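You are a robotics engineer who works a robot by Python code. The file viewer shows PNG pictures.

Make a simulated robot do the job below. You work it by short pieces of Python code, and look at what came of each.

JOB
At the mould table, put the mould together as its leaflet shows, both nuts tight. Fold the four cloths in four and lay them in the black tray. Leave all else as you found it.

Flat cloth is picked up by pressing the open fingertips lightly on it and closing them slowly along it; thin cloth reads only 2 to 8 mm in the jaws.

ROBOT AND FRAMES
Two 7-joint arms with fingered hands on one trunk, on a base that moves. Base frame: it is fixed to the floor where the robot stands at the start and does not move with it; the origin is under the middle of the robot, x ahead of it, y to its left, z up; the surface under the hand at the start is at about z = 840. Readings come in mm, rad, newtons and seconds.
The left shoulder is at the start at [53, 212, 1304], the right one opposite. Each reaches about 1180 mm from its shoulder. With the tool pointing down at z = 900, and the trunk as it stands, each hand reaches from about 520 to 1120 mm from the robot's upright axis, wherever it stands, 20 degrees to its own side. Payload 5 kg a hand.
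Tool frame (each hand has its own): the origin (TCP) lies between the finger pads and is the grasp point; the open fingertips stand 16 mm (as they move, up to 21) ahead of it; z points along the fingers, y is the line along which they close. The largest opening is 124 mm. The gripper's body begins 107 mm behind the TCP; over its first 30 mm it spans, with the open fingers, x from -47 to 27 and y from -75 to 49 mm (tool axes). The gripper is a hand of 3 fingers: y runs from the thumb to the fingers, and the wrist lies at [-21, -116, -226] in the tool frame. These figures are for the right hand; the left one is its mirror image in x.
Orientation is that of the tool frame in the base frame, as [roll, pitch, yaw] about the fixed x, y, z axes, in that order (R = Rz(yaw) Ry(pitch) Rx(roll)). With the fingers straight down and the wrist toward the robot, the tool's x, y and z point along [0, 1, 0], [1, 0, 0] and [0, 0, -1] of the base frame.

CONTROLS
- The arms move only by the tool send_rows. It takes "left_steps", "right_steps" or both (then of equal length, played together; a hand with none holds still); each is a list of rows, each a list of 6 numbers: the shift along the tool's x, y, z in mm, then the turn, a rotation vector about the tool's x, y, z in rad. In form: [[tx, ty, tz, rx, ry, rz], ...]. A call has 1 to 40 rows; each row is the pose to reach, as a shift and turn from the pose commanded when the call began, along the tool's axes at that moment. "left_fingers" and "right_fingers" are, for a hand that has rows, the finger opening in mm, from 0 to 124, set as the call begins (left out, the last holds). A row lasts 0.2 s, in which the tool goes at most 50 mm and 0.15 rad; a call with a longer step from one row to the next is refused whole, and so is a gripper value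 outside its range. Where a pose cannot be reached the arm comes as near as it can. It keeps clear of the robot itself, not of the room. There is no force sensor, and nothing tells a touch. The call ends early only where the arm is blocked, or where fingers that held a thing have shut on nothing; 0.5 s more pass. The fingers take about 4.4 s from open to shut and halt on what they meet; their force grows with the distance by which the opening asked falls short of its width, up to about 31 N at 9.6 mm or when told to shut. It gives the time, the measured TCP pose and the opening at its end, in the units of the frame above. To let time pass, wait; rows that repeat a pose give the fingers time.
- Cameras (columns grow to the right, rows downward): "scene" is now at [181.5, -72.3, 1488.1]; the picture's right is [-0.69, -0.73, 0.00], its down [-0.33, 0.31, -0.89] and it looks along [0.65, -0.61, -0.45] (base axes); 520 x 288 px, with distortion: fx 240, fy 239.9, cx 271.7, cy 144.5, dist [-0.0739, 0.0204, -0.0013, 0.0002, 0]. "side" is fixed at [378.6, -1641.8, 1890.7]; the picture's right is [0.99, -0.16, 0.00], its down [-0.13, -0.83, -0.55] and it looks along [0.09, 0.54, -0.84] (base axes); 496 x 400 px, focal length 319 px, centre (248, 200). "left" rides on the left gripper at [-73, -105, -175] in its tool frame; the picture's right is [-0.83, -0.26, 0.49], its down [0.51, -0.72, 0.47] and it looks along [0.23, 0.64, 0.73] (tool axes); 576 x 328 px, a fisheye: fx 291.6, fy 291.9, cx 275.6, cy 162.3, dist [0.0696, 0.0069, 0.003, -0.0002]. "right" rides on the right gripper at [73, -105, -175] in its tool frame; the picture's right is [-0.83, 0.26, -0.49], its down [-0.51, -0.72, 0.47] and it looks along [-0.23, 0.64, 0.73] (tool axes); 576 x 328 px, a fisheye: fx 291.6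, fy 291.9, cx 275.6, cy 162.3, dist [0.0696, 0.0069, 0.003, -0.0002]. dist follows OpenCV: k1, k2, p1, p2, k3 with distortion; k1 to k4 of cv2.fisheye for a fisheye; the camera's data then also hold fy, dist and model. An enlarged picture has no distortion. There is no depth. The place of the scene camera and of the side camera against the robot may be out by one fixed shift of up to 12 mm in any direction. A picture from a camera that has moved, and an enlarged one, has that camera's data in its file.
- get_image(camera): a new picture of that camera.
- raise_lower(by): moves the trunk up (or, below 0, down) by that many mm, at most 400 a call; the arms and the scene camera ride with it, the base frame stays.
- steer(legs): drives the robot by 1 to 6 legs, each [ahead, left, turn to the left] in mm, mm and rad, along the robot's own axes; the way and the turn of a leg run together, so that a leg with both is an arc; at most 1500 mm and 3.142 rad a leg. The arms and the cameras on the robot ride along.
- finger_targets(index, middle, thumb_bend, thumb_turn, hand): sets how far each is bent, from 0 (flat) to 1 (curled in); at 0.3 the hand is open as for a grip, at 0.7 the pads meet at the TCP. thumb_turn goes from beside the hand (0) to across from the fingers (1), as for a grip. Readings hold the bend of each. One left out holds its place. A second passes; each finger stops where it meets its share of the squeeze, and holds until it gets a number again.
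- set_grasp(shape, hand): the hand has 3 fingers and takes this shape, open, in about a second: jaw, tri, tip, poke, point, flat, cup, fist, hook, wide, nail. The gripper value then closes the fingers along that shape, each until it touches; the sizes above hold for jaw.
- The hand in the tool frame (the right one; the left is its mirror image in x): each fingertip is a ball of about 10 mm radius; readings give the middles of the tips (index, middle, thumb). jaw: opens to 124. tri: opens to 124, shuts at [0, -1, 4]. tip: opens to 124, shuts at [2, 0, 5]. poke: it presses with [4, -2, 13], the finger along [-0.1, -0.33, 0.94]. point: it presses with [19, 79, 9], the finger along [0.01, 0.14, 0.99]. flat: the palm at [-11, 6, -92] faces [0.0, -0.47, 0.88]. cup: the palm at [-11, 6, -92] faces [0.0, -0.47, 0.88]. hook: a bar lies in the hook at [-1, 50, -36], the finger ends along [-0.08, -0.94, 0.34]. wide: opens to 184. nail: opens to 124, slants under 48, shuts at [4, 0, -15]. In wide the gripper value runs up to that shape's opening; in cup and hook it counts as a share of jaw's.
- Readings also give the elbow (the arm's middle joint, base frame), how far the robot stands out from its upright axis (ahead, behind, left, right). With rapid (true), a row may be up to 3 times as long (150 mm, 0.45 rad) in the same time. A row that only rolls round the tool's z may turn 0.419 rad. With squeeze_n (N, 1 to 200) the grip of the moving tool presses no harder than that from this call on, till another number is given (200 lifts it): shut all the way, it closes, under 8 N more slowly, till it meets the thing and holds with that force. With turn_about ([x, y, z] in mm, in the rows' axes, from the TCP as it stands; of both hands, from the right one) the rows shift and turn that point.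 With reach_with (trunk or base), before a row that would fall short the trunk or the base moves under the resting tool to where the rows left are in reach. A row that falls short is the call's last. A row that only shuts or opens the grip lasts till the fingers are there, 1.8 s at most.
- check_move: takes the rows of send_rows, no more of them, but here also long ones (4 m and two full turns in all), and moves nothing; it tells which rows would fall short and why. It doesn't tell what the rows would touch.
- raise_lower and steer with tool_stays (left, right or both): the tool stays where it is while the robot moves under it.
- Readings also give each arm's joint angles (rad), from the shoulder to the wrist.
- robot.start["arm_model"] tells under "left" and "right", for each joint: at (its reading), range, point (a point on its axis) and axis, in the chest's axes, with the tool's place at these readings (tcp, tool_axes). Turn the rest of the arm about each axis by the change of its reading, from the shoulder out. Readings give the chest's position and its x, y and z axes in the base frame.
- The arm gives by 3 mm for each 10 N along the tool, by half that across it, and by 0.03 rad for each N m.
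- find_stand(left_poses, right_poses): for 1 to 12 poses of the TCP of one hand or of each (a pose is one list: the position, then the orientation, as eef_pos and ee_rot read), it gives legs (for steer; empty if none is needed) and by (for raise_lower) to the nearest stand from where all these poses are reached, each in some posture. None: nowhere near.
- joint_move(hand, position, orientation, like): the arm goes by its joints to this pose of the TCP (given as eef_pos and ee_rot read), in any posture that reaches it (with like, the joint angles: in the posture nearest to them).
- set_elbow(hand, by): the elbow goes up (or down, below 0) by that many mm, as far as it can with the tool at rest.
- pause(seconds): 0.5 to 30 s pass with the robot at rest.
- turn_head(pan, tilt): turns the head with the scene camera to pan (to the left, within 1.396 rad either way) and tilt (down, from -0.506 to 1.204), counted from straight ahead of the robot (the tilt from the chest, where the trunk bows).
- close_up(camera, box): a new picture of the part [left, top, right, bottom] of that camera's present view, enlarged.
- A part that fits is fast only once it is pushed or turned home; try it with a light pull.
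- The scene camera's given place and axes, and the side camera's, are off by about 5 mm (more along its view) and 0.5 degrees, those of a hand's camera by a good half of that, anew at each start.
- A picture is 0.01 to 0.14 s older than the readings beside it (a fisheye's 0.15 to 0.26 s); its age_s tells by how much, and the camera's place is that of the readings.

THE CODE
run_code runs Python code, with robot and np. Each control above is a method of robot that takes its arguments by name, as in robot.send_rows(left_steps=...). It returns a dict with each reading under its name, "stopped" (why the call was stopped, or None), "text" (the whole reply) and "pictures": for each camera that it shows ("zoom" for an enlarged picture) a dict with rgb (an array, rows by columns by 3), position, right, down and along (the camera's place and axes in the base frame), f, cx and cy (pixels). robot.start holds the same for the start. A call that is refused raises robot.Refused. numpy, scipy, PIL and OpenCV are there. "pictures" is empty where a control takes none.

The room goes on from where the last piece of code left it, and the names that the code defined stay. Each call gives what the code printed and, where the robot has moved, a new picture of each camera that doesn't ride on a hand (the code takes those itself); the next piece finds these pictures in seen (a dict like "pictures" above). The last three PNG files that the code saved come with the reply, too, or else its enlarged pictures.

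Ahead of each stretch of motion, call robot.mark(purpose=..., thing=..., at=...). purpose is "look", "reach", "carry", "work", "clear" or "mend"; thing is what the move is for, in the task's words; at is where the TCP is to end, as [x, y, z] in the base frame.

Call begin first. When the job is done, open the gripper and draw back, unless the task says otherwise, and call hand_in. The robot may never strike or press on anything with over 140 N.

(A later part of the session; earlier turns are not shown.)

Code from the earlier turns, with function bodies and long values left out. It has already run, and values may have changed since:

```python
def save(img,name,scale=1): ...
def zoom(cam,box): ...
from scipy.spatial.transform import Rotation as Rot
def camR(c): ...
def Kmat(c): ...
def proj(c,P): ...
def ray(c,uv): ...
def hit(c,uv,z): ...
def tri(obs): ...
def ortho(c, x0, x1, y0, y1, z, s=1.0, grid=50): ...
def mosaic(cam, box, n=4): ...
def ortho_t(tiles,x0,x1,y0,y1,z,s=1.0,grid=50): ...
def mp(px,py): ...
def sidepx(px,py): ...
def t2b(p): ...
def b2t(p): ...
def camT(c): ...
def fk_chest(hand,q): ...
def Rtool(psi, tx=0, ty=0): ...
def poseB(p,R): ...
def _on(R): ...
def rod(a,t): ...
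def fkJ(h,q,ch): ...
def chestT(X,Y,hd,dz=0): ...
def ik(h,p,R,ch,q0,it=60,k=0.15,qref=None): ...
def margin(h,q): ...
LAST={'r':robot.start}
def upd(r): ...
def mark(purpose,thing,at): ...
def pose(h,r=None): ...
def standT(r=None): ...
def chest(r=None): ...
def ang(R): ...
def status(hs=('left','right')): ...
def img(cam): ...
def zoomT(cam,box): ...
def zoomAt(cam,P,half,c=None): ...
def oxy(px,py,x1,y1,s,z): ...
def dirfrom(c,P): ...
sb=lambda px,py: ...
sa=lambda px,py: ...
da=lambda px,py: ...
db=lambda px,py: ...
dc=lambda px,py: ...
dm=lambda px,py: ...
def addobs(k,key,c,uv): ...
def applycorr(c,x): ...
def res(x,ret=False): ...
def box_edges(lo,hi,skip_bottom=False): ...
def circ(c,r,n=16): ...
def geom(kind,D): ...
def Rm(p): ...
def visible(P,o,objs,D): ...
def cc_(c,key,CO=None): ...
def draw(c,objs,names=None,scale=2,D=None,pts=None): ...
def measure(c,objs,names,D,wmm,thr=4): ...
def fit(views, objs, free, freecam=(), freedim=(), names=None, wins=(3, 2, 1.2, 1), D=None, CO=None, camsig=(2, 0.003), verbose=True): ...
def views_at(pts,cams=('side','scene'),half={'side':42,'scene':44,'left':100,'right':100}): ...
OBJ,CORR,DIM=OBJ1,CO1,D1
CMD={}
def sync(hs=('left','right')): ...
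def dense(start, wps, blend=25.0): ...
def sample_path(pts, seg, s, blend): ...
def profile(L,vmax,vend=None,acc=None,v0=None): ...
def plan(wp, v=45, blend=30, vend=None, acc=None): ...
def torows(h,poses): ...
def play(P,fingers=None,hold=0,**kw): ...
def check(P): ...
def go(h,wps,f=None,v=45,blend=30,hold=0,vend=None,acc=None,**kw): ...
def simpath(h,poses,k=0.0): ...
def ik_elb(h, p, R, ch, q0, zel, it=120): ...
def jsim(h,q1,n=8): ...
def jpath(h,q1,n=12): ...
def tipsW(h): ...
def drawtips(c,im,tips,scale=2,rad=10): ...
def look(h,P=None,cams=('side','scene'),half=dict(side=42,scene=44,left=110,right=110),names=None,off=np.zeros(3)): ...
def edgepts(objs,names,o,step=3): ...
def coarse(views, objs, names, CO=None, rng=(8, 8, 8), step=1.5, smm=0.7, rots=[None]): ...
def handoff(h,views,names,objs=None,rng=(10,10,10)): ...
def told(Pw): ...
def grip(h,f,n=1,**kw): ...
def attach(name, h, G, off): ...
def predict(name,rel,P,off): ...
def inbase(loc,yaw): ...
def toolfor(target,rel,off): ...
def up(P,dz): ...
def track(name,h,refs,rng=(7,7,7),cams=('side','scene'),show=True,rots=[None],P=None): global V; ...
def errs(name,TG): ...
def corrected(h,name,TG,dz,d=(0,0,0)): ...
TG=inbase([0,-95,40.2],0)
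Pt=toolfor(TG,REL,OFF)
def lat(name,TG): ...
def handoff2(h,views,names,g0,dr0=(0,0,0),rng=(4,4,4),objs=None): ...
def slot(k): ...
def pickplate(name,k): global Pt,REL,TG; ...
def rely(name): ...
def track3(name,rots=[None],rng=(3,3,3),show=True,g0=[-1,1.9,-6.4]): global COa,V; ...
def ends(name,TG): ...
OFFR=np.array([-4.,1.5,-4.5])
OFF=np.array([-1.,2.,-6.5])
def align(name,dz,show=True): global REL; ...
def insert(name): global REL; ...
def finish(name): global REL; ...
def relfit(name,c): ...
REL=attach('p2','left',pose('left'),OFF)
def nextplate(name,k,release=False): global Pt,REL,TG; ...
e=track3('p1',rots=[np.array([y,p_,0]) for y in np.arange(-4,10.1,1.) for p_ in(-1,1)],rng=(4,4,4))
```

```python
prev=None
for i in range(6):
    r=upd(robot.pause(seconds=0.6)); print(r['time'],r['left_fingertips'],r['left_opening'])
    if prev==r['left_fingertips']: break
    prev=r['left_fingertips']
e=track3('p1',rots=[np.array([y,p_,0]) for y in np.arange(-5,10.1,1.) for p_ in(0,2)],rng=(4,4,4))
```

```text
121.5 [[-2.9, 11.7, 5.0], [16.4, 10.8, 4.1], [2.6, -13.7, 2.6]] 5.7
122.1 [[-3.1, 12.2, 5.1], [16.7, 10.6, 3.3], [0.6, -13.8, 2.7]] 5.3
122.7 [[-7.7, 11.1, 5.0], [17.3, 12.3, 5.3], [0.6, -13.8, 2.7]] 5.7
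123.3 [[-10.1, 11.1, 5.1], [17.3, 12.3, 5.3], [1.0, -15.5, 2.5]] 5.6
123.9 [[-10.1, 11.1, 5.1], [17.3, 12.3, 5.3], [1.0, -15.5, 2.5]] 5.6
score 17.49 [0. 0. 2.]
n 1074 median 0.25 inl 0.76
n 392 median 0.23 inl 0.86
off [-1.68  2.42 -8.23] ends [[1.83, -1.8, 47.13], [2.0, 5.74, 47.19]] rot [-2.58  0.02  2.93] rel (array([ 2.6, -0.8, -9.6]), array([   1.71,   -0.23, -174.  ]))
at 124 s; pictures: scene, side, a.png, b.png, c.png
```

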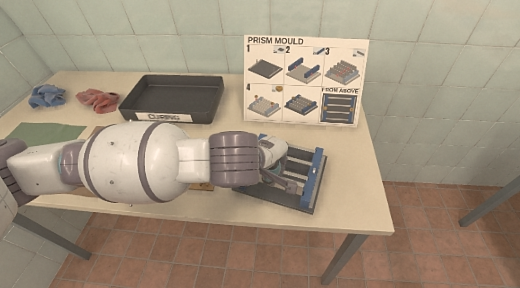

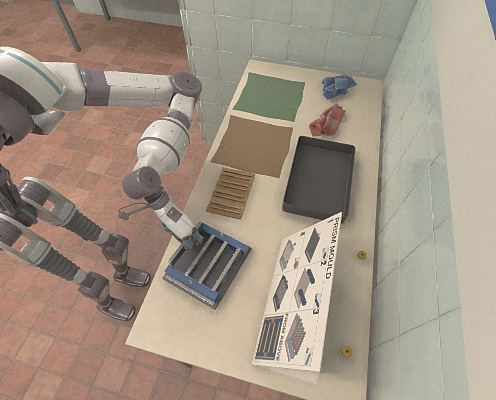

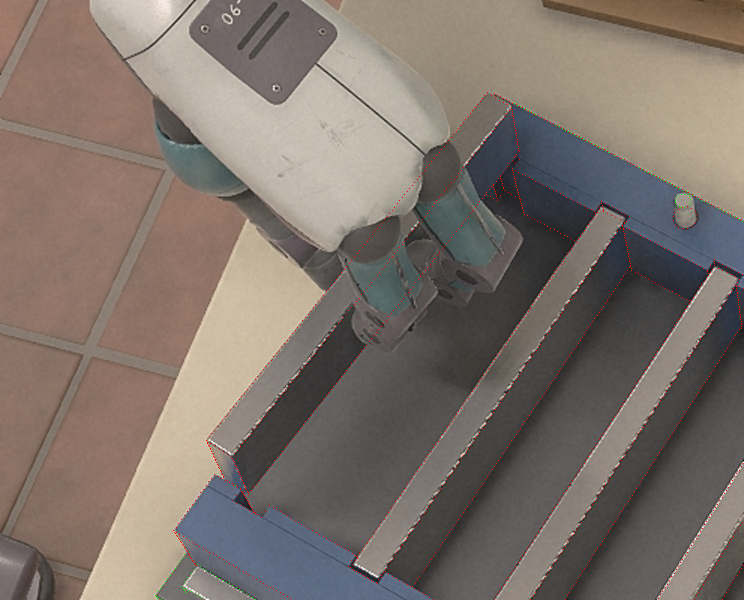

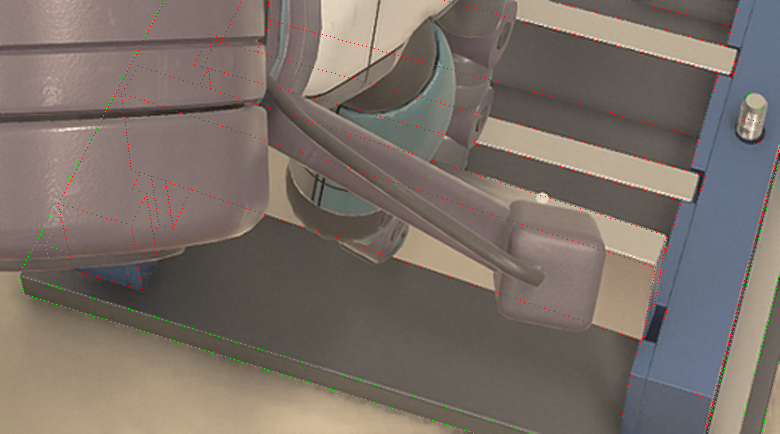

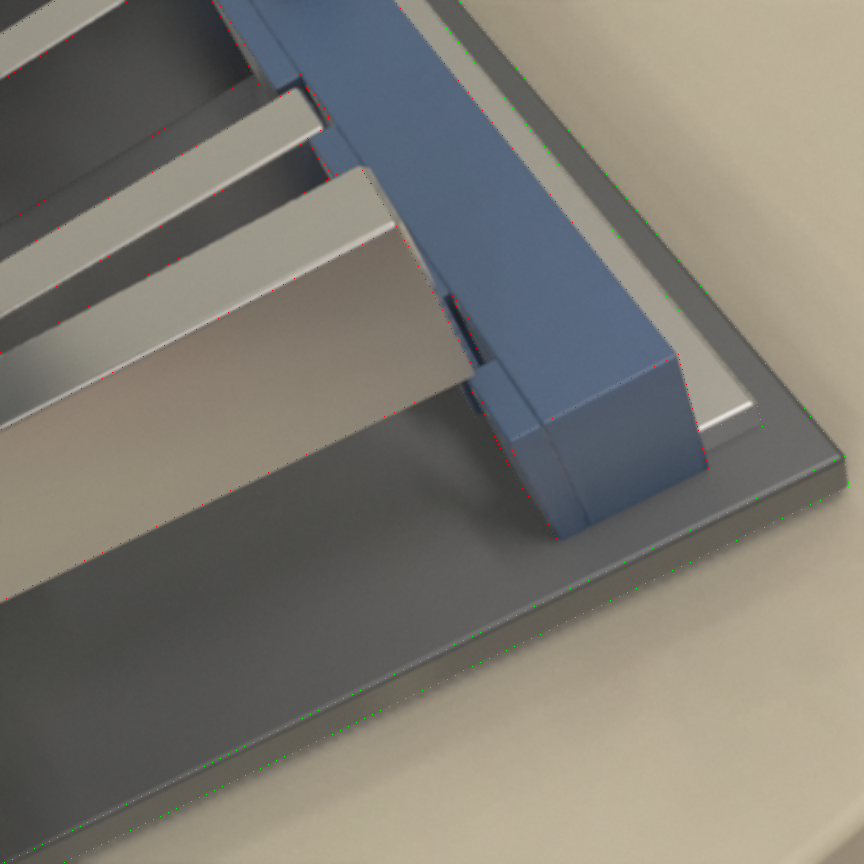

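```python
e=align('p1',42.8)
if np.abs(e[:,1]).max()<1.7 and np.abs(e[:,0]).max()<1.8 and abs(e[0,1]-e[1,1])<1.8: insert('p1')
```

```text
[[-10.1, 11.1, 5.1], [17.3, 12.3, 5.3], [1.0, -15.5, 2.5]]
score 17.47 [0. 0. 2.]
n 1071 median 0.26 inl 0.8
n 387 median 0.16 inl 0.88
off [-1.11  2.38 -7.57] ends [[0.19, -0.69, 42.65], [0.19, -0.3, 43.0]] rot [-0.13  0.12  0.3 ] rel (array([  2.7,  -0.3, -10. ]), array([   1.77,   -0.3 , -173.76]))
score 17.47 [ 0.  0. -1.]
n 1054 median 0.25 inl 0.82
n 347 median 0.22 inl 0.85
off [-1.17  2.3  -5.94] ends [[0.45, -0.93, 37.49], [0.49, -0.03, 33.69]] rot [-0.31 -1.3  -0.25] rel (array([  2. ,   0.2, -11.3]), array([   2.47,    0.8 , -173.87]))
z err 3.1023652741071146
score 17.9 [0. 0. 1.]
n 1016 median 0.24 inl 0.77
n 297 median 0.23 inl 0.84
off [-1.41  2.18 -7.98] ends [[-0.03, 0.44, 1.03], [-0.02, 0.6, 0.17]] rot [-0.05 -0.29  0.26] rel (array([  2. ,  -0.4, -10.5]), array([   2.52,    1.02, -173.82]))
at 128 s; pictures: scene, side, a.png, b.png, c.png
```

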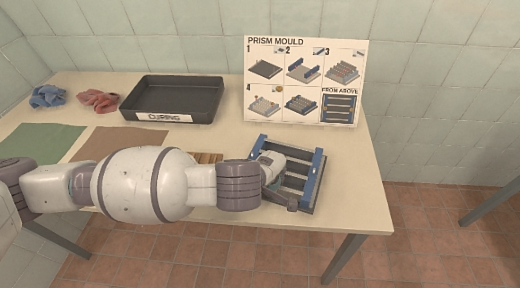

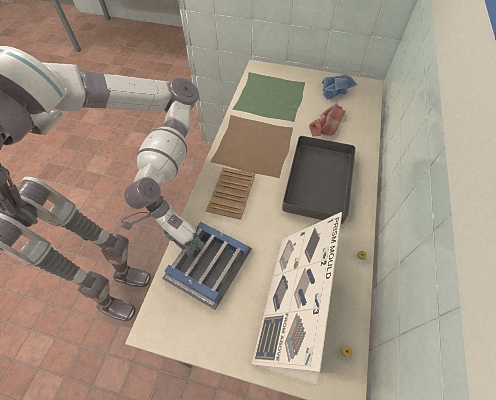

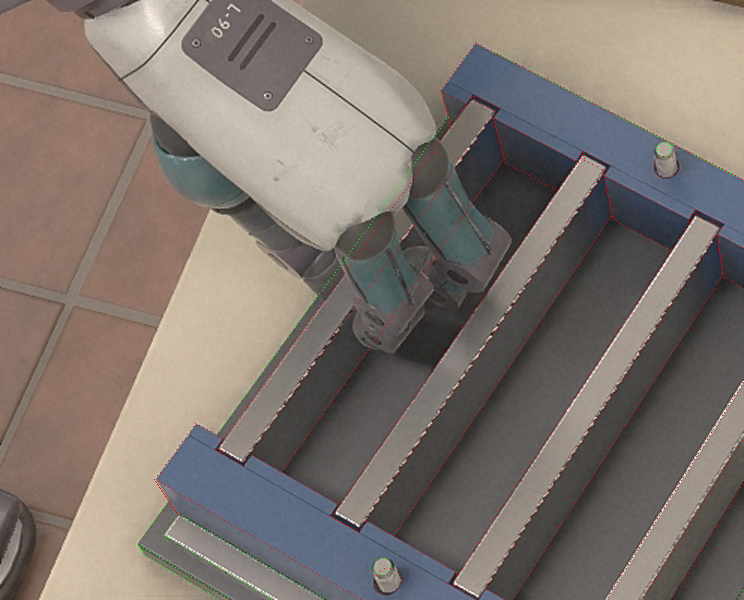

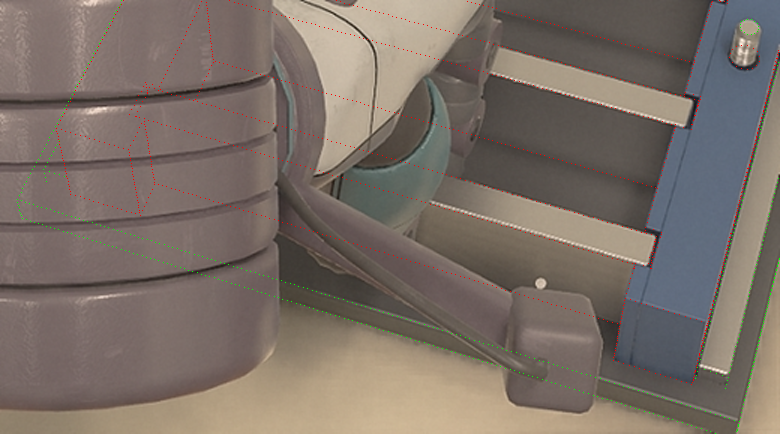

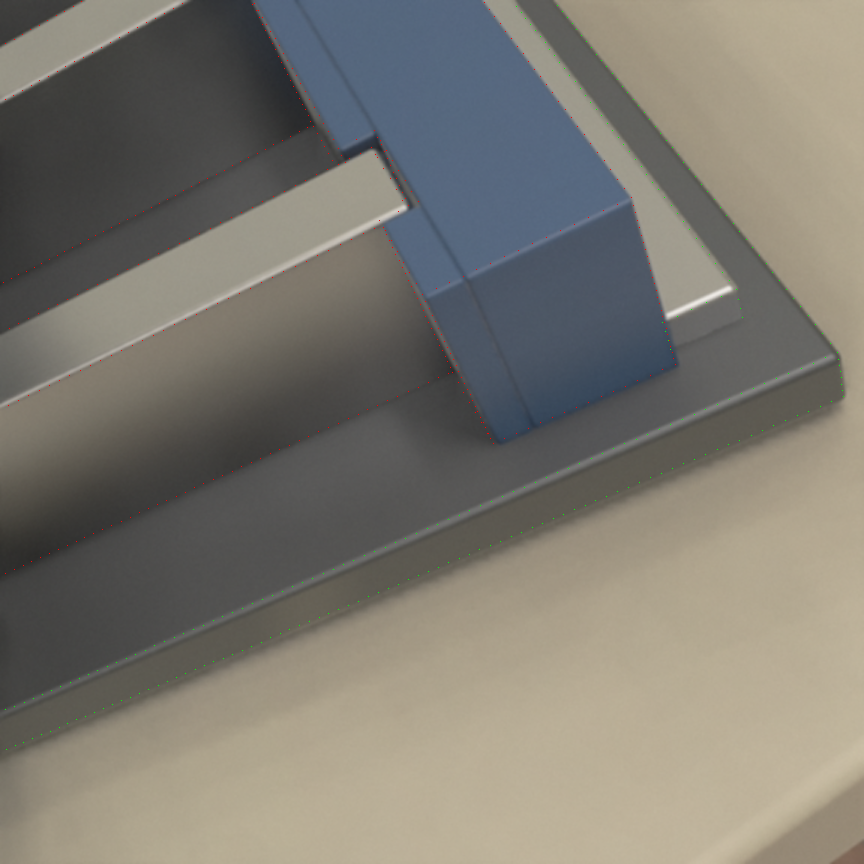

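```python
def sdf_poly(P,poly):
    P=np.atleast_2d(P); d=np.full(len(P),1e9); ins=np.ones(len(P),bool)
    for i in range(len(poly)):
        a,b=poly[i],poly[(i+1)%len(poly)]; e=b-a; t=np.clip((P-a)@e/(e@e),0,1); d=np.minimum(d,np.linalg.norm(P-a-t[:,None]*e,axis=1)); ins&=(e[0]*(P[:,1]-a[1])-e[1]*(P[:,0]-a[0]))>0
    return np.where(ins,-d,d)
LEAF=np.array([[383,838],[582,838],[538,1103.]])
def d_leaf(P):
    a=sdf_poly(P[:,[0,2]],LEAF); b=np.abs(P[:,1]+1237.5)-211
    return np.hypot(np.maximum(a,0),np.maximum(b,0))+np.minimum(np.maximum(a,b),0)
def d_box(P,lo,hi):
    q=np.abs(P-(np.array(lo)+hi)/2)-(np.array(hi)-lo)/2; return np.linalg.norm(np.maximum(q,0),axis=1)+np.minimum(q.max(1),0)
def spheres(h,x,R,Pj):
    s=1 if h=='right' else -1
    hs=np.array([[-10,-30,-130,46],[-21,-75,-170,48],[-5,20,-100,38],[0,-45,-90,25],[73,-105,-175,22],[35,-100,-185,15],[-5,45,-45,28],[0,-42,-25,12]],float); hs[:,0]*=s
    S=[np.c_[hs[:,:3]@R.T+x,hs[:,3]]]
    t=np.linspace(0,1,11); S.append(np.c_[Pj[3]+(Pj[5]-Pj[3])*t[:,None],[62,55,50,55,68,72,72,66,52,55,62]])
    t=np.linspace(0,1,7); S.append(np.c_[Pj[1]+(Pj[3]-Pj[1])*t[:,None],[80,75,70,65,60,55,60]])
    return np.vstack(S)
def clear_nut(h,q,ch):
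    x,R,Pj,J=fkJ(h,q,ch); S=spheres(h,x,R,Pj); return (d_leaf(S[:,:3])-S[:,3]).min(),(d_box(S[:,:3],[363,-914,800],[601,-540,897])-S[:,3]).min()
zs=[cc_(zoomAt('side',p,14),'side') for p in([674,-1022,850],[650,-1348,850])]
save(np.hstack([ortho(zs[0],650,700,-1050,-1000,850,10,10),ortho(zs[1],625,675,-1370,-1320,850,10,10)]),'a.png')
NUT=[np.array([674,-1022,845.]),np.array([650,-1348,845.])]
def best_pose(h,p,stand,psis,tys,zels,q0,dz=0):
    ch=chestT(*stand,dz); out=[]
    for psi in psis:
        for ty in tys:
            for ze in zels:
                q,e,Pj=ik_elb(h,p,Rtool(psi,0,ty),ch,q0,ze,35)
                if e<1: out.append((round(min(clear_nut(h,q,ch))),psi,ty,round(Pj[3,2]),q.round(2),margin(h,q).min().round(2)))
    return sorted(out,key=lambda a:-a[0])
qL=[1.5,.5,-1.1,.9,1.8,-1.4,-1.4]; qR=[1.5,.5,1.1,.9,-1.8,-1.4,1.4]
for st_ in [(-230,-1240,0),(-230,-1400,0),(-230,-1550,10),(-200,-1650,25)]:
    print(st_)
    print(' L',best_pose('left',NUT[0],st_,[-60,-75,-90],[0],[1150,1300],qL)[:2])
    print(' R',best_pose('right',NUT[1],st_,[75,90,105,120],[0],[1150,1300],qR)[:2])
```

```text
(-230, -1240, 0)
 L [(68, -75, 0, 1150, array([ 1.55,  0.5 , -1.26,  0.78,  1.86, -1.14, -1.24]), np.float64(0.74)), (68, -75, 0, 1253, array([ 1.86,  0.46, -2.14,  0.78,  2.71, -0.91, -1.47]), np.float64(0.15))]
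 R []
(-230, -1400, 0)
 L [(37, -60, 0, 1150, array([ 1.5 ,  0.64, -1.15,  0.73,  1.83, -1.12, -1.2 ]), np.float64(0.69)), (37, -60, 0, 1241, array([ 1.81,  0.64, -2.04,  0.73,  2.64, -0.9 , -1.39]), np.float64(0.22))]
 R []
(-230, -1550, 10)
 L []
 R []
(-200, -1650, 25)
 L []
 R []
at 128 s; pictures: a.png
```

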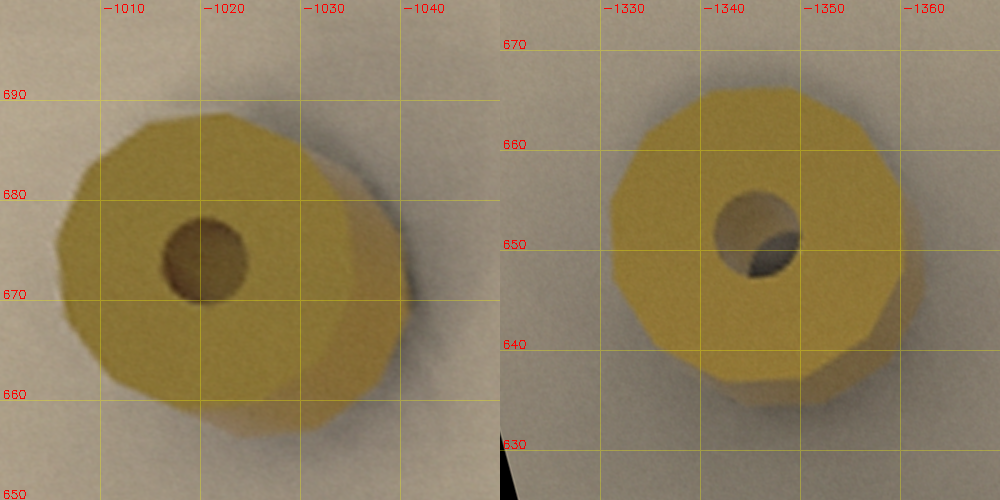

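```python
NUT=[np.array([674,-1020.5,845.]),np.array([651.5,-1345.7,845.])]
ch=chestT(0,0,0); print(fkJ('left',qL,ch)[0],fkJ('right',qL,ch)[0])
for st_ in [(-230,-1240,0),(-230,-1400,0),(-180,-1300,0),(-180,-1400,0),(-230,-1550,10),(-200,-1650,25)]:
    print(st_)
    print(' L',best_pose('left',NUT[0],st_,[-60,-75,-90],[0],[1150],qL)[:1])
    for a in best_pose('right',NUT[1],st_,[75,90,105,120],[0],[1100,1200,1300],qL)[:3]: print(' R',a)
```

```text
[851.16 183.14 880.7 ] [ 851.26 -183.03  880.91]
(-230, -1240, 0)
 L [(70, -75, 0, 1150, array([ 1.55,  0.5 , -1.25,  0.78,  1.86, -1.14, -1.24]), np.float64(0.74))]
 R (-10, 90, 0, 1200, array([ 1.71,  0.38, -1.71,  0.78,  2.25, -1.09, -1.42]), np.float64(0.61))
 R (-10, 90, 0, 1259, array([ 1.88,  0.32, -2.2 ,  0.78,  2.77, -0.98, -1.6 ]), np.float64(0.1))
 R (-20, 75, 0, 1100, array([ 1.42,  0.42, -1.03,  0.97,  1.55, -1.16, -1.  ]), np.float64(0.82))
(-230, -1400, 0)
 L [(39, -60, 0, 1150, array([ 1.5 ,  0.64, -1.15,  0.72,  1.83, -1.12, -1.2 ]), np.float64(0.69))]
 R (4, 90, 0, 1200, array([ 1.73,  0.15, -1.77,  0.69,  2.27, -1.01, -1.31]), np.float64(0.56))
 R (4, 90, 0, 1240, array([ 1.84,  0.11, -2.13,  0.69,  2.68, -0.93, -1.43]), np.float64(0.18))
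 R (-5, 90, 0, 1100, array([ 1.44,  0.08, -0.84,  0.69,  1.36, -1.31, -1.23]), np.float64(0.48))
(-180, -1300, 0)
 L [(73, -90, 0, 1150, array([ 1.52,  0.59, -1.24,  0.83,  1.91, -1.32, -1.5 ]), np.float64(0.68))]
 R (15, 105, 0, 1284, array([ 1.94,  0.26, -2.31,  0.9 ,  2.85, -1.01, -1.76]), np.float64(0.01))
 R (12, 105, 0, 1200, array([ 1.71,  0.36, -1.71,  0.9 ,  2.22, -1.16, -1.52]), np.float64(0.64))
 R (4, 90, 0, 1100, array([ 1.43,  0.4 , -1.11,  1.06,  1.63, -1.23, -1.13]), np.float64(0.78))
(-180, -1400, 0)
 L [(58, -75, 0, 1150, array([ 1.48,  0.71, -1.17,  0.84,  1.9 , -1.24, -1.39]), np.float64(0.77))]
 R (24, 105, 0, 1200, array([ 1.72,  0.2 , -1.75,  0.82,  2.24, -1.11, -1.46]), np.float64(0.6))
 R (23, 105, 0, 1272, array([ 1.91,  0.11, -2.28,  0.82,  2.85, -0.99, -1.67]), np.float64(0.01))
 R (10, 105, 0, 1100, array([ 1.45,  0.15, -1.02,  0.82,  1.55, -1.39, -1.36]), np.float64(0.55))
(-230, -1550, 10)
 L []
 R (4, 90, 0, 1100, array([ 1.44,  0.08, -0.84,  0.68,  1.31, -1.22, -1.08]), np.float64(0.49))
 R (4, 90, 0, 1200, array([ 1.73,  0.16, -1.77,  0.68,  2.23, -0.91, -1.16]), np.float64(0.56))
 R (4, 90, 0, 1238, array([ 1.83,  0.12, -2.11,  0.68,  2.64, -0.83, -1.28]), np.float64(0.22))
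(-200, -1650, 25)
 L []
 R (36, 105, 0, 1100, array([ 1.43,  0.29, -0.91,  0.79,  1.47, -1.26, -1.15]), np.float64(0.7))
 R (36, 105, 0, 1200, array([ 1.71,  0.37, -1.71,  0.79,  2.22, -0.97, -1.24]), np.float64(0.65))
 R (36, 105, 0, 1259, array([ 1.88,  0.3 , -2.19,  0.79,  2.74, -0.86, -1.42]), np.float64(0.12))
at 128 s; pictures: none, as the robot has not moved
```

```python
def yawrange(h,p,stand,psi0,zel,dz=0):
    ch=chestT(*stand,dz); q0,e,Pj=ik_elb(h,np.array(p,float),Rtool(psi0),ch,[1.4,1.1,-1.1,1.9,1.6,-1.1,-.5],zel,60)
    if e>1: return None
    out=[]
    for s in(1,-1):
        q=q0.copy(); psi=psi0
        while abs(psi-psi0)<300:
            q2,e,Pj2=ik(h,np.array(p,float),Rtool(psi+s*10),ch,q,it=10,k=0.02)
            if e>1 or margin(h,q2).min()<.05: break
            q=q2; psi+=s*10
        out.append((psi,int(margin(h,q).argmin())+1))
    return out,Pj[3].round()
for st_ in [(-150,-1700,30),(-100,-1750,40),(0,-1800,50),(-200,-1700,35)]:
    print(st_)
    for a in best_pose('right',NUT[1],st_,[90,105,120],[0],[1150,1250],qL)[:2]: print(' R',a)
    print('  turn R',[yawrange('right',[139,-1280,905],st_,90,z) for z in(1250,1450)])
for st_ in [(-230,-1200,0),(-260,-1150,0),(-300,-1150,0),(-457,-1196,0)]:
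    print(st_,best_pose('left',NUT[0],st_,[-45,-60,-75],[0],[1150],qL)[:1])
    print('  turn L',[yawrange('left',[186,-1095,905],st_,-90,z) for z in(1200,1350,1450)])
```

```text
(-150, -1700, 30)
 R (36, 105, 0, 1150, array([ 1.56,  0.48, -1.38,  1.02,  1.81, -0.99, -0.98]), np.float64(0.88))
 R (36, 105, 0, 1250, array([ 1.84,  0.45, -1.99,  1.02,  2.41, -0.75, -1.16]), np.float64(0.45))
  turn R [([(300, 7), (20, 6)], array([  457., -1703.,  1250.])), ([(260, 2), (-20, 7)], array([  387., -1603.,  1450.]))]
(-100, -1750, 40)
 R (36, 105, 0, 1150, array([ 1.51,  0.68, -1.36,  1.25,  1.72, -0.9 , -0.76]), np.float64(1.09))
 R (36, 105, 0, 1250, array([ 1.83,  0.67, -1.92,  1.25,  2.17, -0.65, -0.9 ]), np.float64(0.64))
  turn R [([(310, 7), (30, 6)], array([  501., -1653.,  1250.])), ([(390, 2), (-10, 7)], array([  416., -1566.,  1450.]))]
(0, -1800, 50)
 R (36, 105, 0, 1150, array([ 1.43,  0.87, -1.33,  1.55,  1.5 , -0.81, -0.41]), np.float64(0.97))
 R (36, 105, 0, 1250, array([ 1.8 ,  0.86, -1.89,  1.55,  1.77, -0.55, -0.44]), np.float64(0.68))
  turn R [([(320, 7), (30, 6)], array([  550., -1570.,  1250.])), ([(270, 2), (0, 7)], array([  446., -1508.,  1450.]))]
(-200, -1700, 35)
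 R (36, 105, 0, 1150, array([ 1.54,  0.53, -1.3 ,  0.88,  1.84, -1.05, -1.09]), np.float64(0.85))
 R (36, 105, 0, 1250, array([ 1.84,  0.5 , -2.04,  0.88,  2.55, -0.82, -1.3 ]), np.float64(0.31))
  turn R [([(300, 7), (20, 6)], array([  431., -1726.,  1250.])), ([(390, 3), (-20, 7)], array([  369., -1621.,  1450.]))]
(-230, -1200, 0) [(70, -75, 0, 1150, array([ 1.55,  0.47, -1.29,  0.81,  1.85, -1.11, -1.19]), np.float64(0.77))]
  turn L [([(-70, 4), (-280, 7)], array([  44., -573., 1200.])), ([(-70, 4), (-280, 7)], array([ 113., -606., 1350.])), None]
(-260, -1150, 0) [(70, -75, 0, 1150, array([ 1.57,  0.31, -1.21,  0.61,  1.79, -1.14, -1.23]), np.float64(0.57))]
  turn L [([(-50, 4), (-270, 6)], array([  76., -562., 1200.])), ([(-50, 4), (-280, 7)], array([ 135., -601., 1350.])), None]
(-300, -1150, 0) [(39, -60, 0, 1150, array([ 1.57,  0.25, -1.11,  0.5 ,  1.63, -1.03, -1.03]), np.float64(0.47))]
  turn L [([(10, 4), (-270, 7)], array([  48., -572., 1200.])), ([(20, 4), (-270, 7)], array([ 103., -609., 1350.])), None]
(-457, -1196, 0) []
  turn L [([(40, 6), (-230, 6)], array([ -76., -646., 1200.])), ([(-70, 3), (-230, 7)], array([ -33., -679., 1350.])), None]
at 128 s; pictures: none, as the robot has not moved
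```

```python
mark('clear','plate',CMD['left'][0]+[0,0,55])
play({'left':[(pose('left')[0],CMD['left'][1])]*2},{'left':22})
Pn=CMD['left']
mark('reach','first nut',[640,-940,975])
P=plan({'left':[up(Pn,60),([250,-960,990],Rtool(-65)),([330,-915,990],Rtool(-72))]},v=44,blend=25)
print(check(P)['text']); play(P,{'left':25}); 
V=views_at([OBJ['base'][1][:3]+[0,0,25]],half=dict(side=56,scene=60))
for i,(k,c) in enumerate(V): save(c['rgb'],'ab'[i]+'.png',2)
r=upd(robot.steer(legs=[[225,5,0.022]])); sync(); status()
```

```text
every row is in reach
left fingertips at the last pose, as now bent (base frame): [[561.0, -1043.0, 985.0], [587.0, -1048.0, 985.0], [576.0, -1009.0, 987.0]]
t 134.3 stand [ -242.67 -1193.09     0.28] chest [ -207.89 -1191.03  1311.  ]
left [ 538.31 -891.71  990.7 ] [-70.92  -0.21   0.06] open 25.3 jaw q [ 1.63  0.94 -1.3   1.42  1.89 -1.13 -0.9 ] elb [ 108. -612. 1222.]
right [  296.34 -1818.26  1025.1 ] [-0.05  0.03 -0.34] open 123.8 jaw q [ 0.17  2.27 -0.63  1.96  0.28  0.06  1.84] elb [ -103. -1782.  1586.]
at 134 s; pictures: scene, side, a.png, b.png
```

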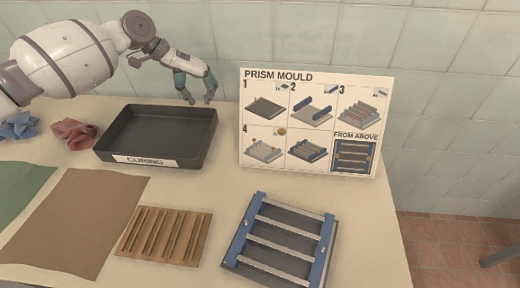

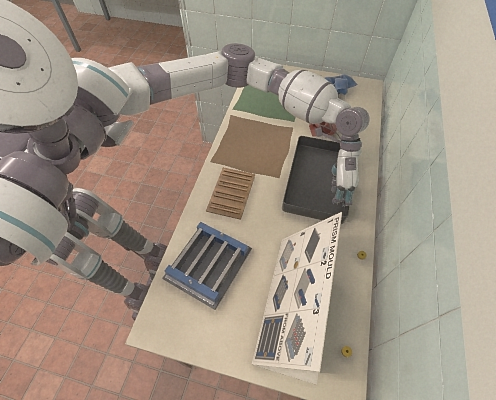

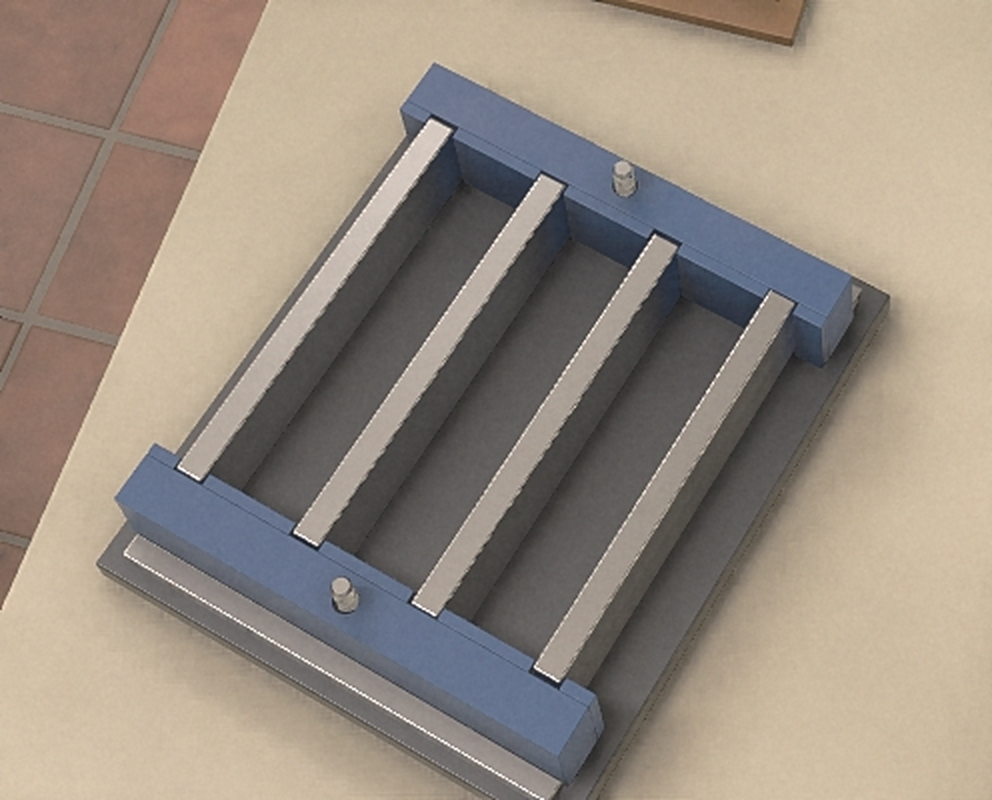

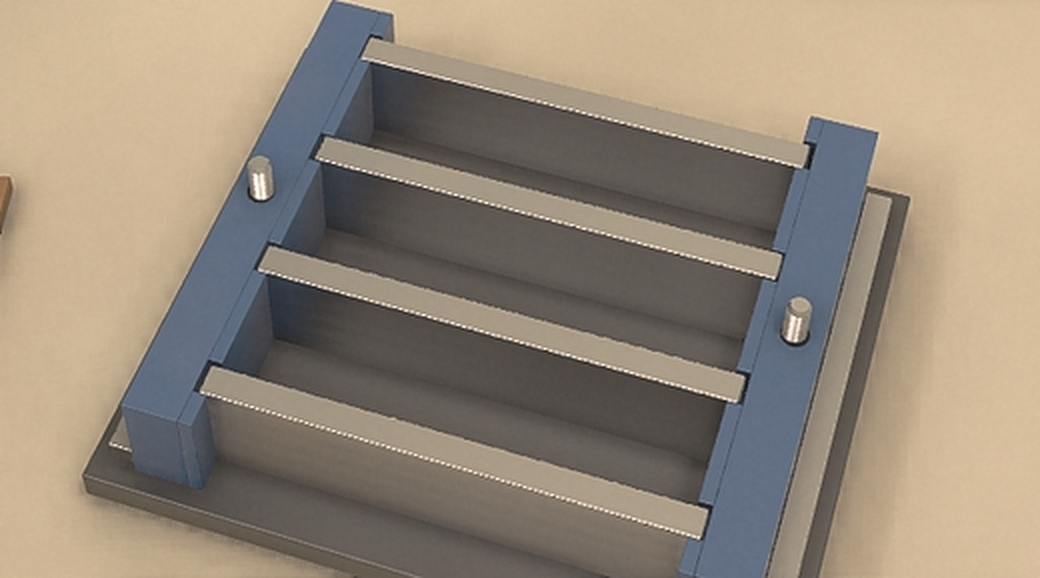

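```python
def pathclear(h,poses):
    o=simpath(h,poses); return [round(min(clear_nut(h,q,chest()))) for q,e,P in o],max(e for q,e,P in o),o[-1][2][3].round()
Rn=Rtool(-75,-2,0)
g=NUT[0]-Rn@[2.5,0,0]; g[2]=885
P=plan({'left':[([660,-945,960],Rtool(-74)),(g-OFF+[0,10,25],Rn),(g-OFF,Rn)]},v=32,blend=25,vend=7)
print(pathclear('left',P['left'])); t=check(P)['text']; print(t)
if 'every row' in t:
    mark('reach','first nut',g-OFF); play(P,{'left':50}); status(['left']); print(LAST['r']['left_fingertips'])
    OBJ['n1']=['nut',np.array([674,-1020.5,850,0,0,0.])]; OBJ['n2']=['nut',np.array([651.5,-1345.7,850,0,0,0.])]
    V=look('left',cams=('side','left'),half=dict(side=30,left=90),names=['n1'],off=OFF)
```

```text
([63, 60, 65, 77, 84, 80, 76, 78, 77, 74], np.float64(6.851301812254381e-13), array([ 234., -797., 1173.]))
every row is in reach
left fingertips at the last pose, as now bent (base frame): [[830.0, -1288.0, 887.0], [854.0, -1292.0, 887.0], [846.0, -1244.0, 886.0]]
t 136.7 stand [ -242.67 -1193.09     0.28] chest [ -207.36 -1191.23  1311.  ]
left [  672.65 -1022.61   891.2 ] [-75.05  -1.87   0.  ] open 47.9 jaw q [ 1.61  0.46 -1.3   0.8   1.9  -1.13 -1.18] elb [ 234. -797. 1172.]
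[[-9.3, 33.6, 5.2], [16.0, 34.8, 5.2], [-0.1, -34.4, 4.0]]
at 137 s; pictures: scene, side, a.png, b.png
```

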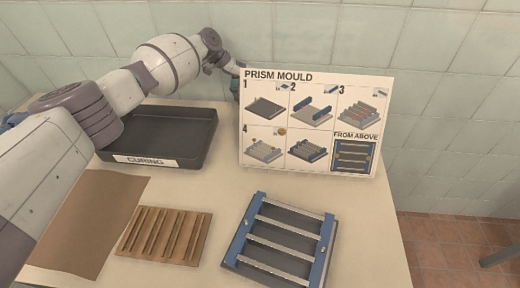

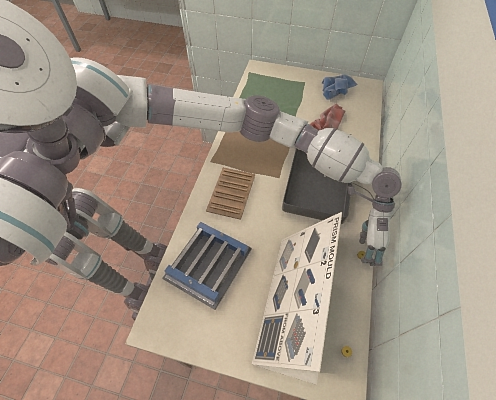

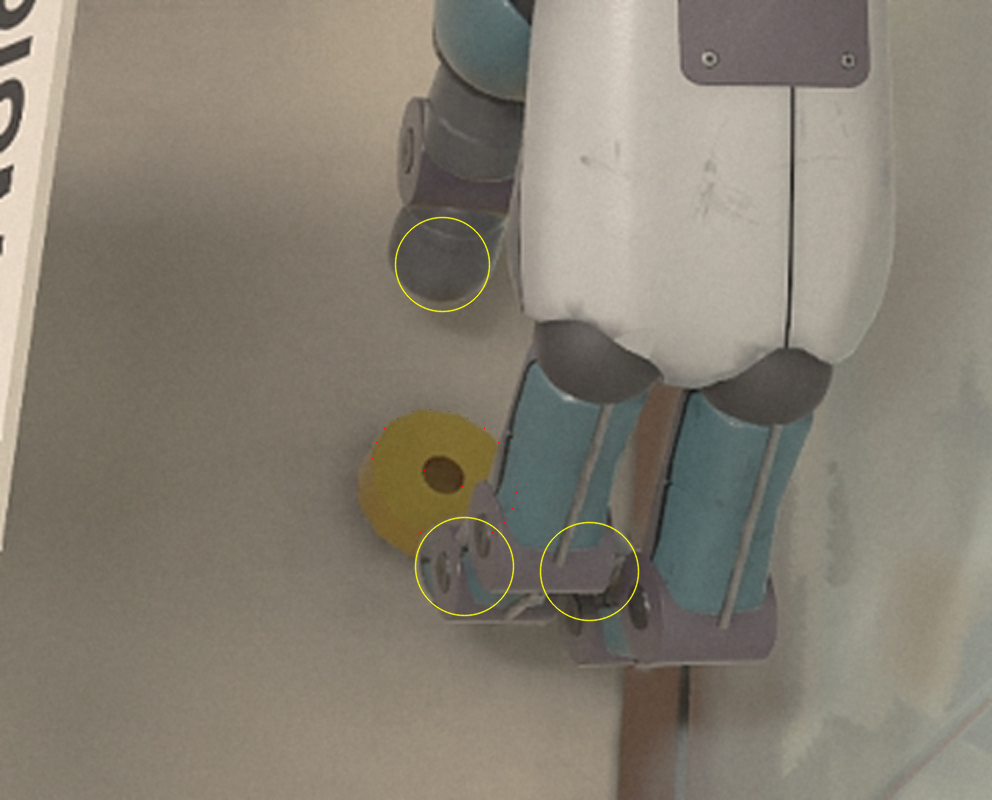

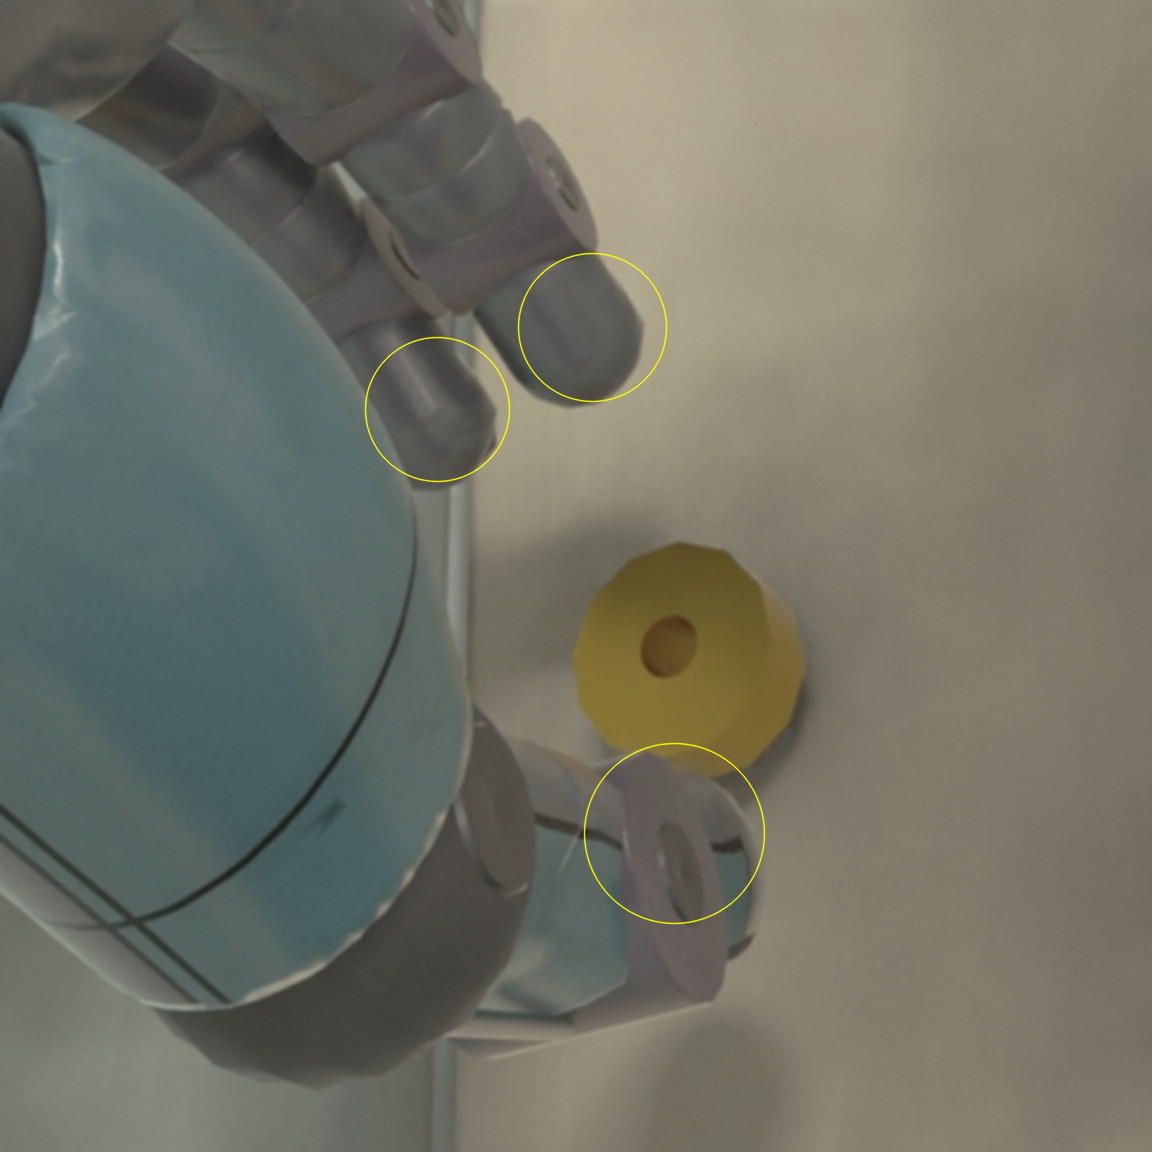

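```python
def solve_off(cons):
    # cons: (ray origin, ray dir, point, sign): sign=+1: point+off lies on the ray; -1: point-off lies on it
    A=np.zeros((3,3)); b=np.zeros(3); L=[]
    for o,d,P,s in cons:
        M=np.eye(3)-np.outer(d,d); A+=M; b+=s*M@(o-P); L.append((M,o,P,s))
    x=np.linalg.solve(A,b); return x,[round(float(np.linalg.norm(M@(P+s*x-o))),2) for M,o,P,s in L]
cs=cc_(V[0][1],'side'); cl=V[1][1]
off,e=solve_off([(cs['position'],ray(cs,(443/2,255/2))[0],tipsW('left')[2],1),(cl['position'],ray(cl,(669/2,647/2))[0],OBJ['n1'][1][:3],-1)])
print(off,e)
# table back edge in the hand camera
print([hit(cl,np.array(a)/2,838-off[2])+off for a in [(478,100),(473,450),(457,1100)]])
```

```text
[-1.22  5.43 -9.72] [1.16, 1.16]
[array([  716.86, -1143.63,   838.  ]), array([  716.14, -1067.91,   838.  ]), array([ 716.29, -970.07,  838.  ])]
at 137 s; pictures: none, as the robot has not moved
```

```python
OFF=off.copy(); sync(['left'])
g=NUT[0]-Rn@[2.5,0,0]; g[2]=851.5
mark('reach','first nut',g-OFF)
go('left',[(g-OFF,Rn)],f=42,v=9,acc=4); status(['left']); print(CMD['left'][0],LAST['r']['left_fingertips'])
V=look('left',cams=('side','left'),half=dict(side=30,left=90),names=['n1'],off=OFF)
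cs=cc_(V[0][1],'side'); cl=V[1][1]
```

```text
t 138.1 stand [ -242.67 -1193.09     0.28] chest [ -207.22 -1191.06  1310.9 ]
left [  673.26 -1027.16   860.9 ] [-74.94  -1.87   0.  ] open 40.6 jaw q [ 1.58  0.43 -1.28  0.74  1.89 -1.12 -1.22] elb [ 235. -811. 1157.]
[  672.81 -1026.58   861.22] [[-7.8, 29.5, 5.9], [15.7, 31.2, 4.6], [-0.1, -32.2, 4.4]]
at 138 s; pictures: scene, side, a.png, b.png
```

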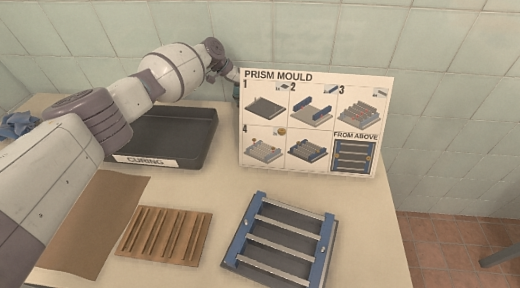

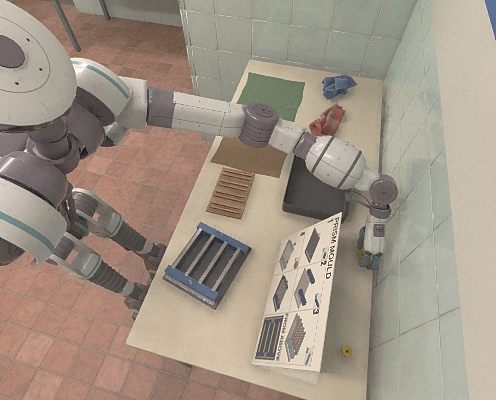

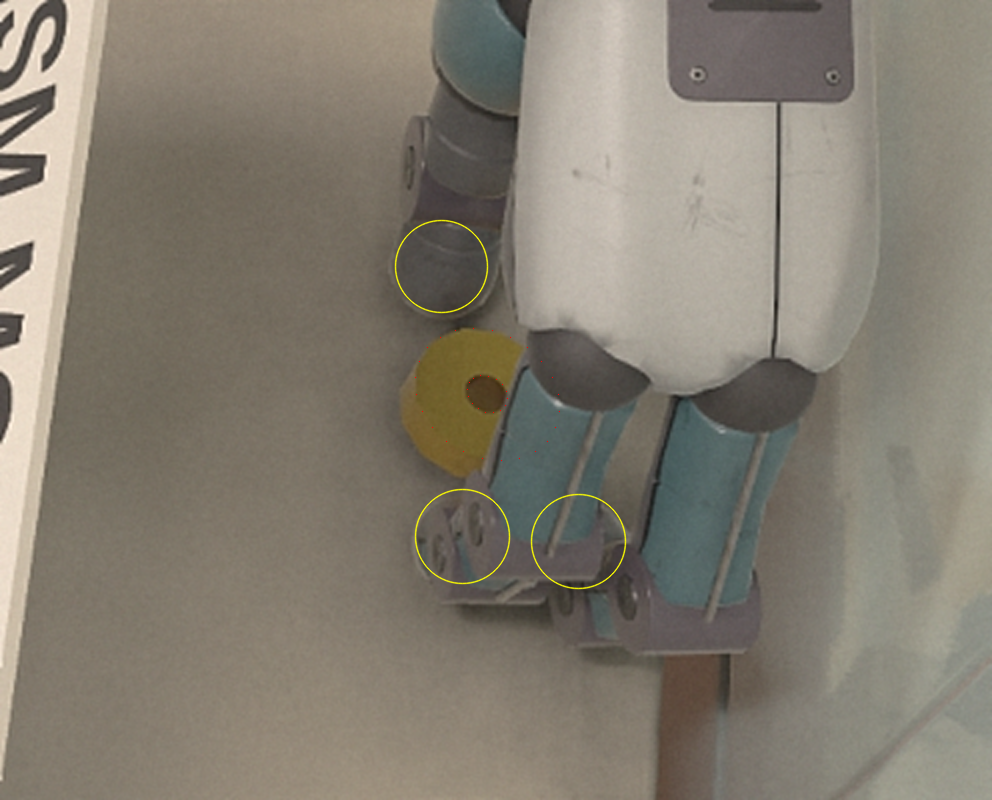

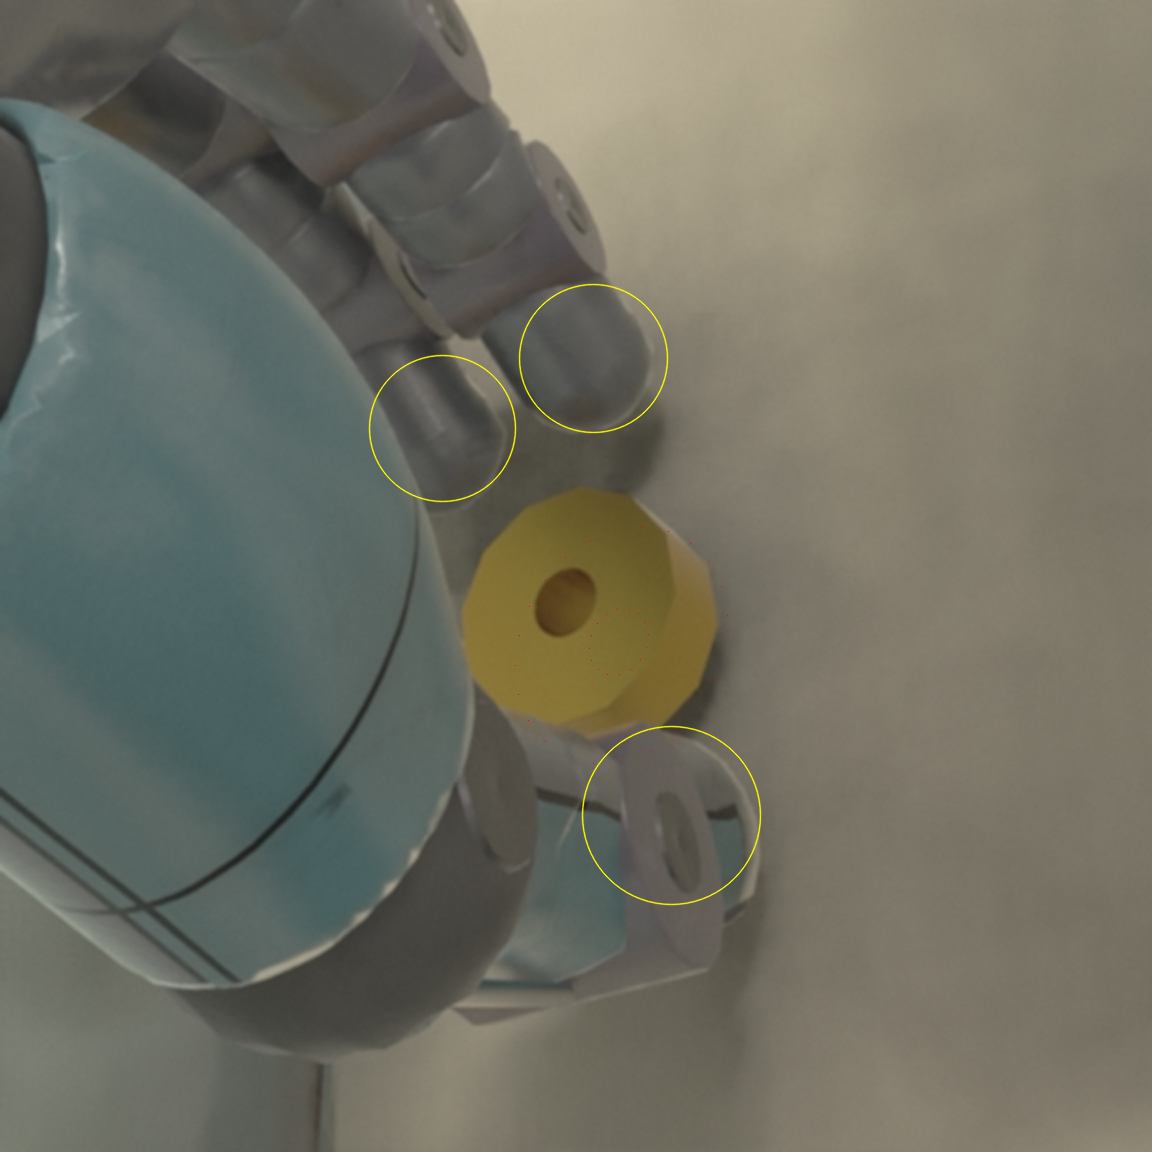

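```python
for i in range(3):
    r=play({'left':[up(CMD['left'],-2.5)]}); dz=pose('left')[0][2]-CMD['left'][0][2]; print(pose('left')[0],CMD['left'][0],dz,r['left_fingertips'])
    if dz>0.7: break
z=zoomAt('left',pose('left')[0],60); save(z['rgb'],'b.png',1.6)
```

```text
[  673.13 -1027.11   859.8 ] [  672.81 -1026.58   858.72] 1.084679833145401 [[-7.8, 29.5, 5.9], [15.7, 31.2, 4.6], [-0.1, -32.2, 4.4]]
at 139 s; pictures: scene, side, b.png
```

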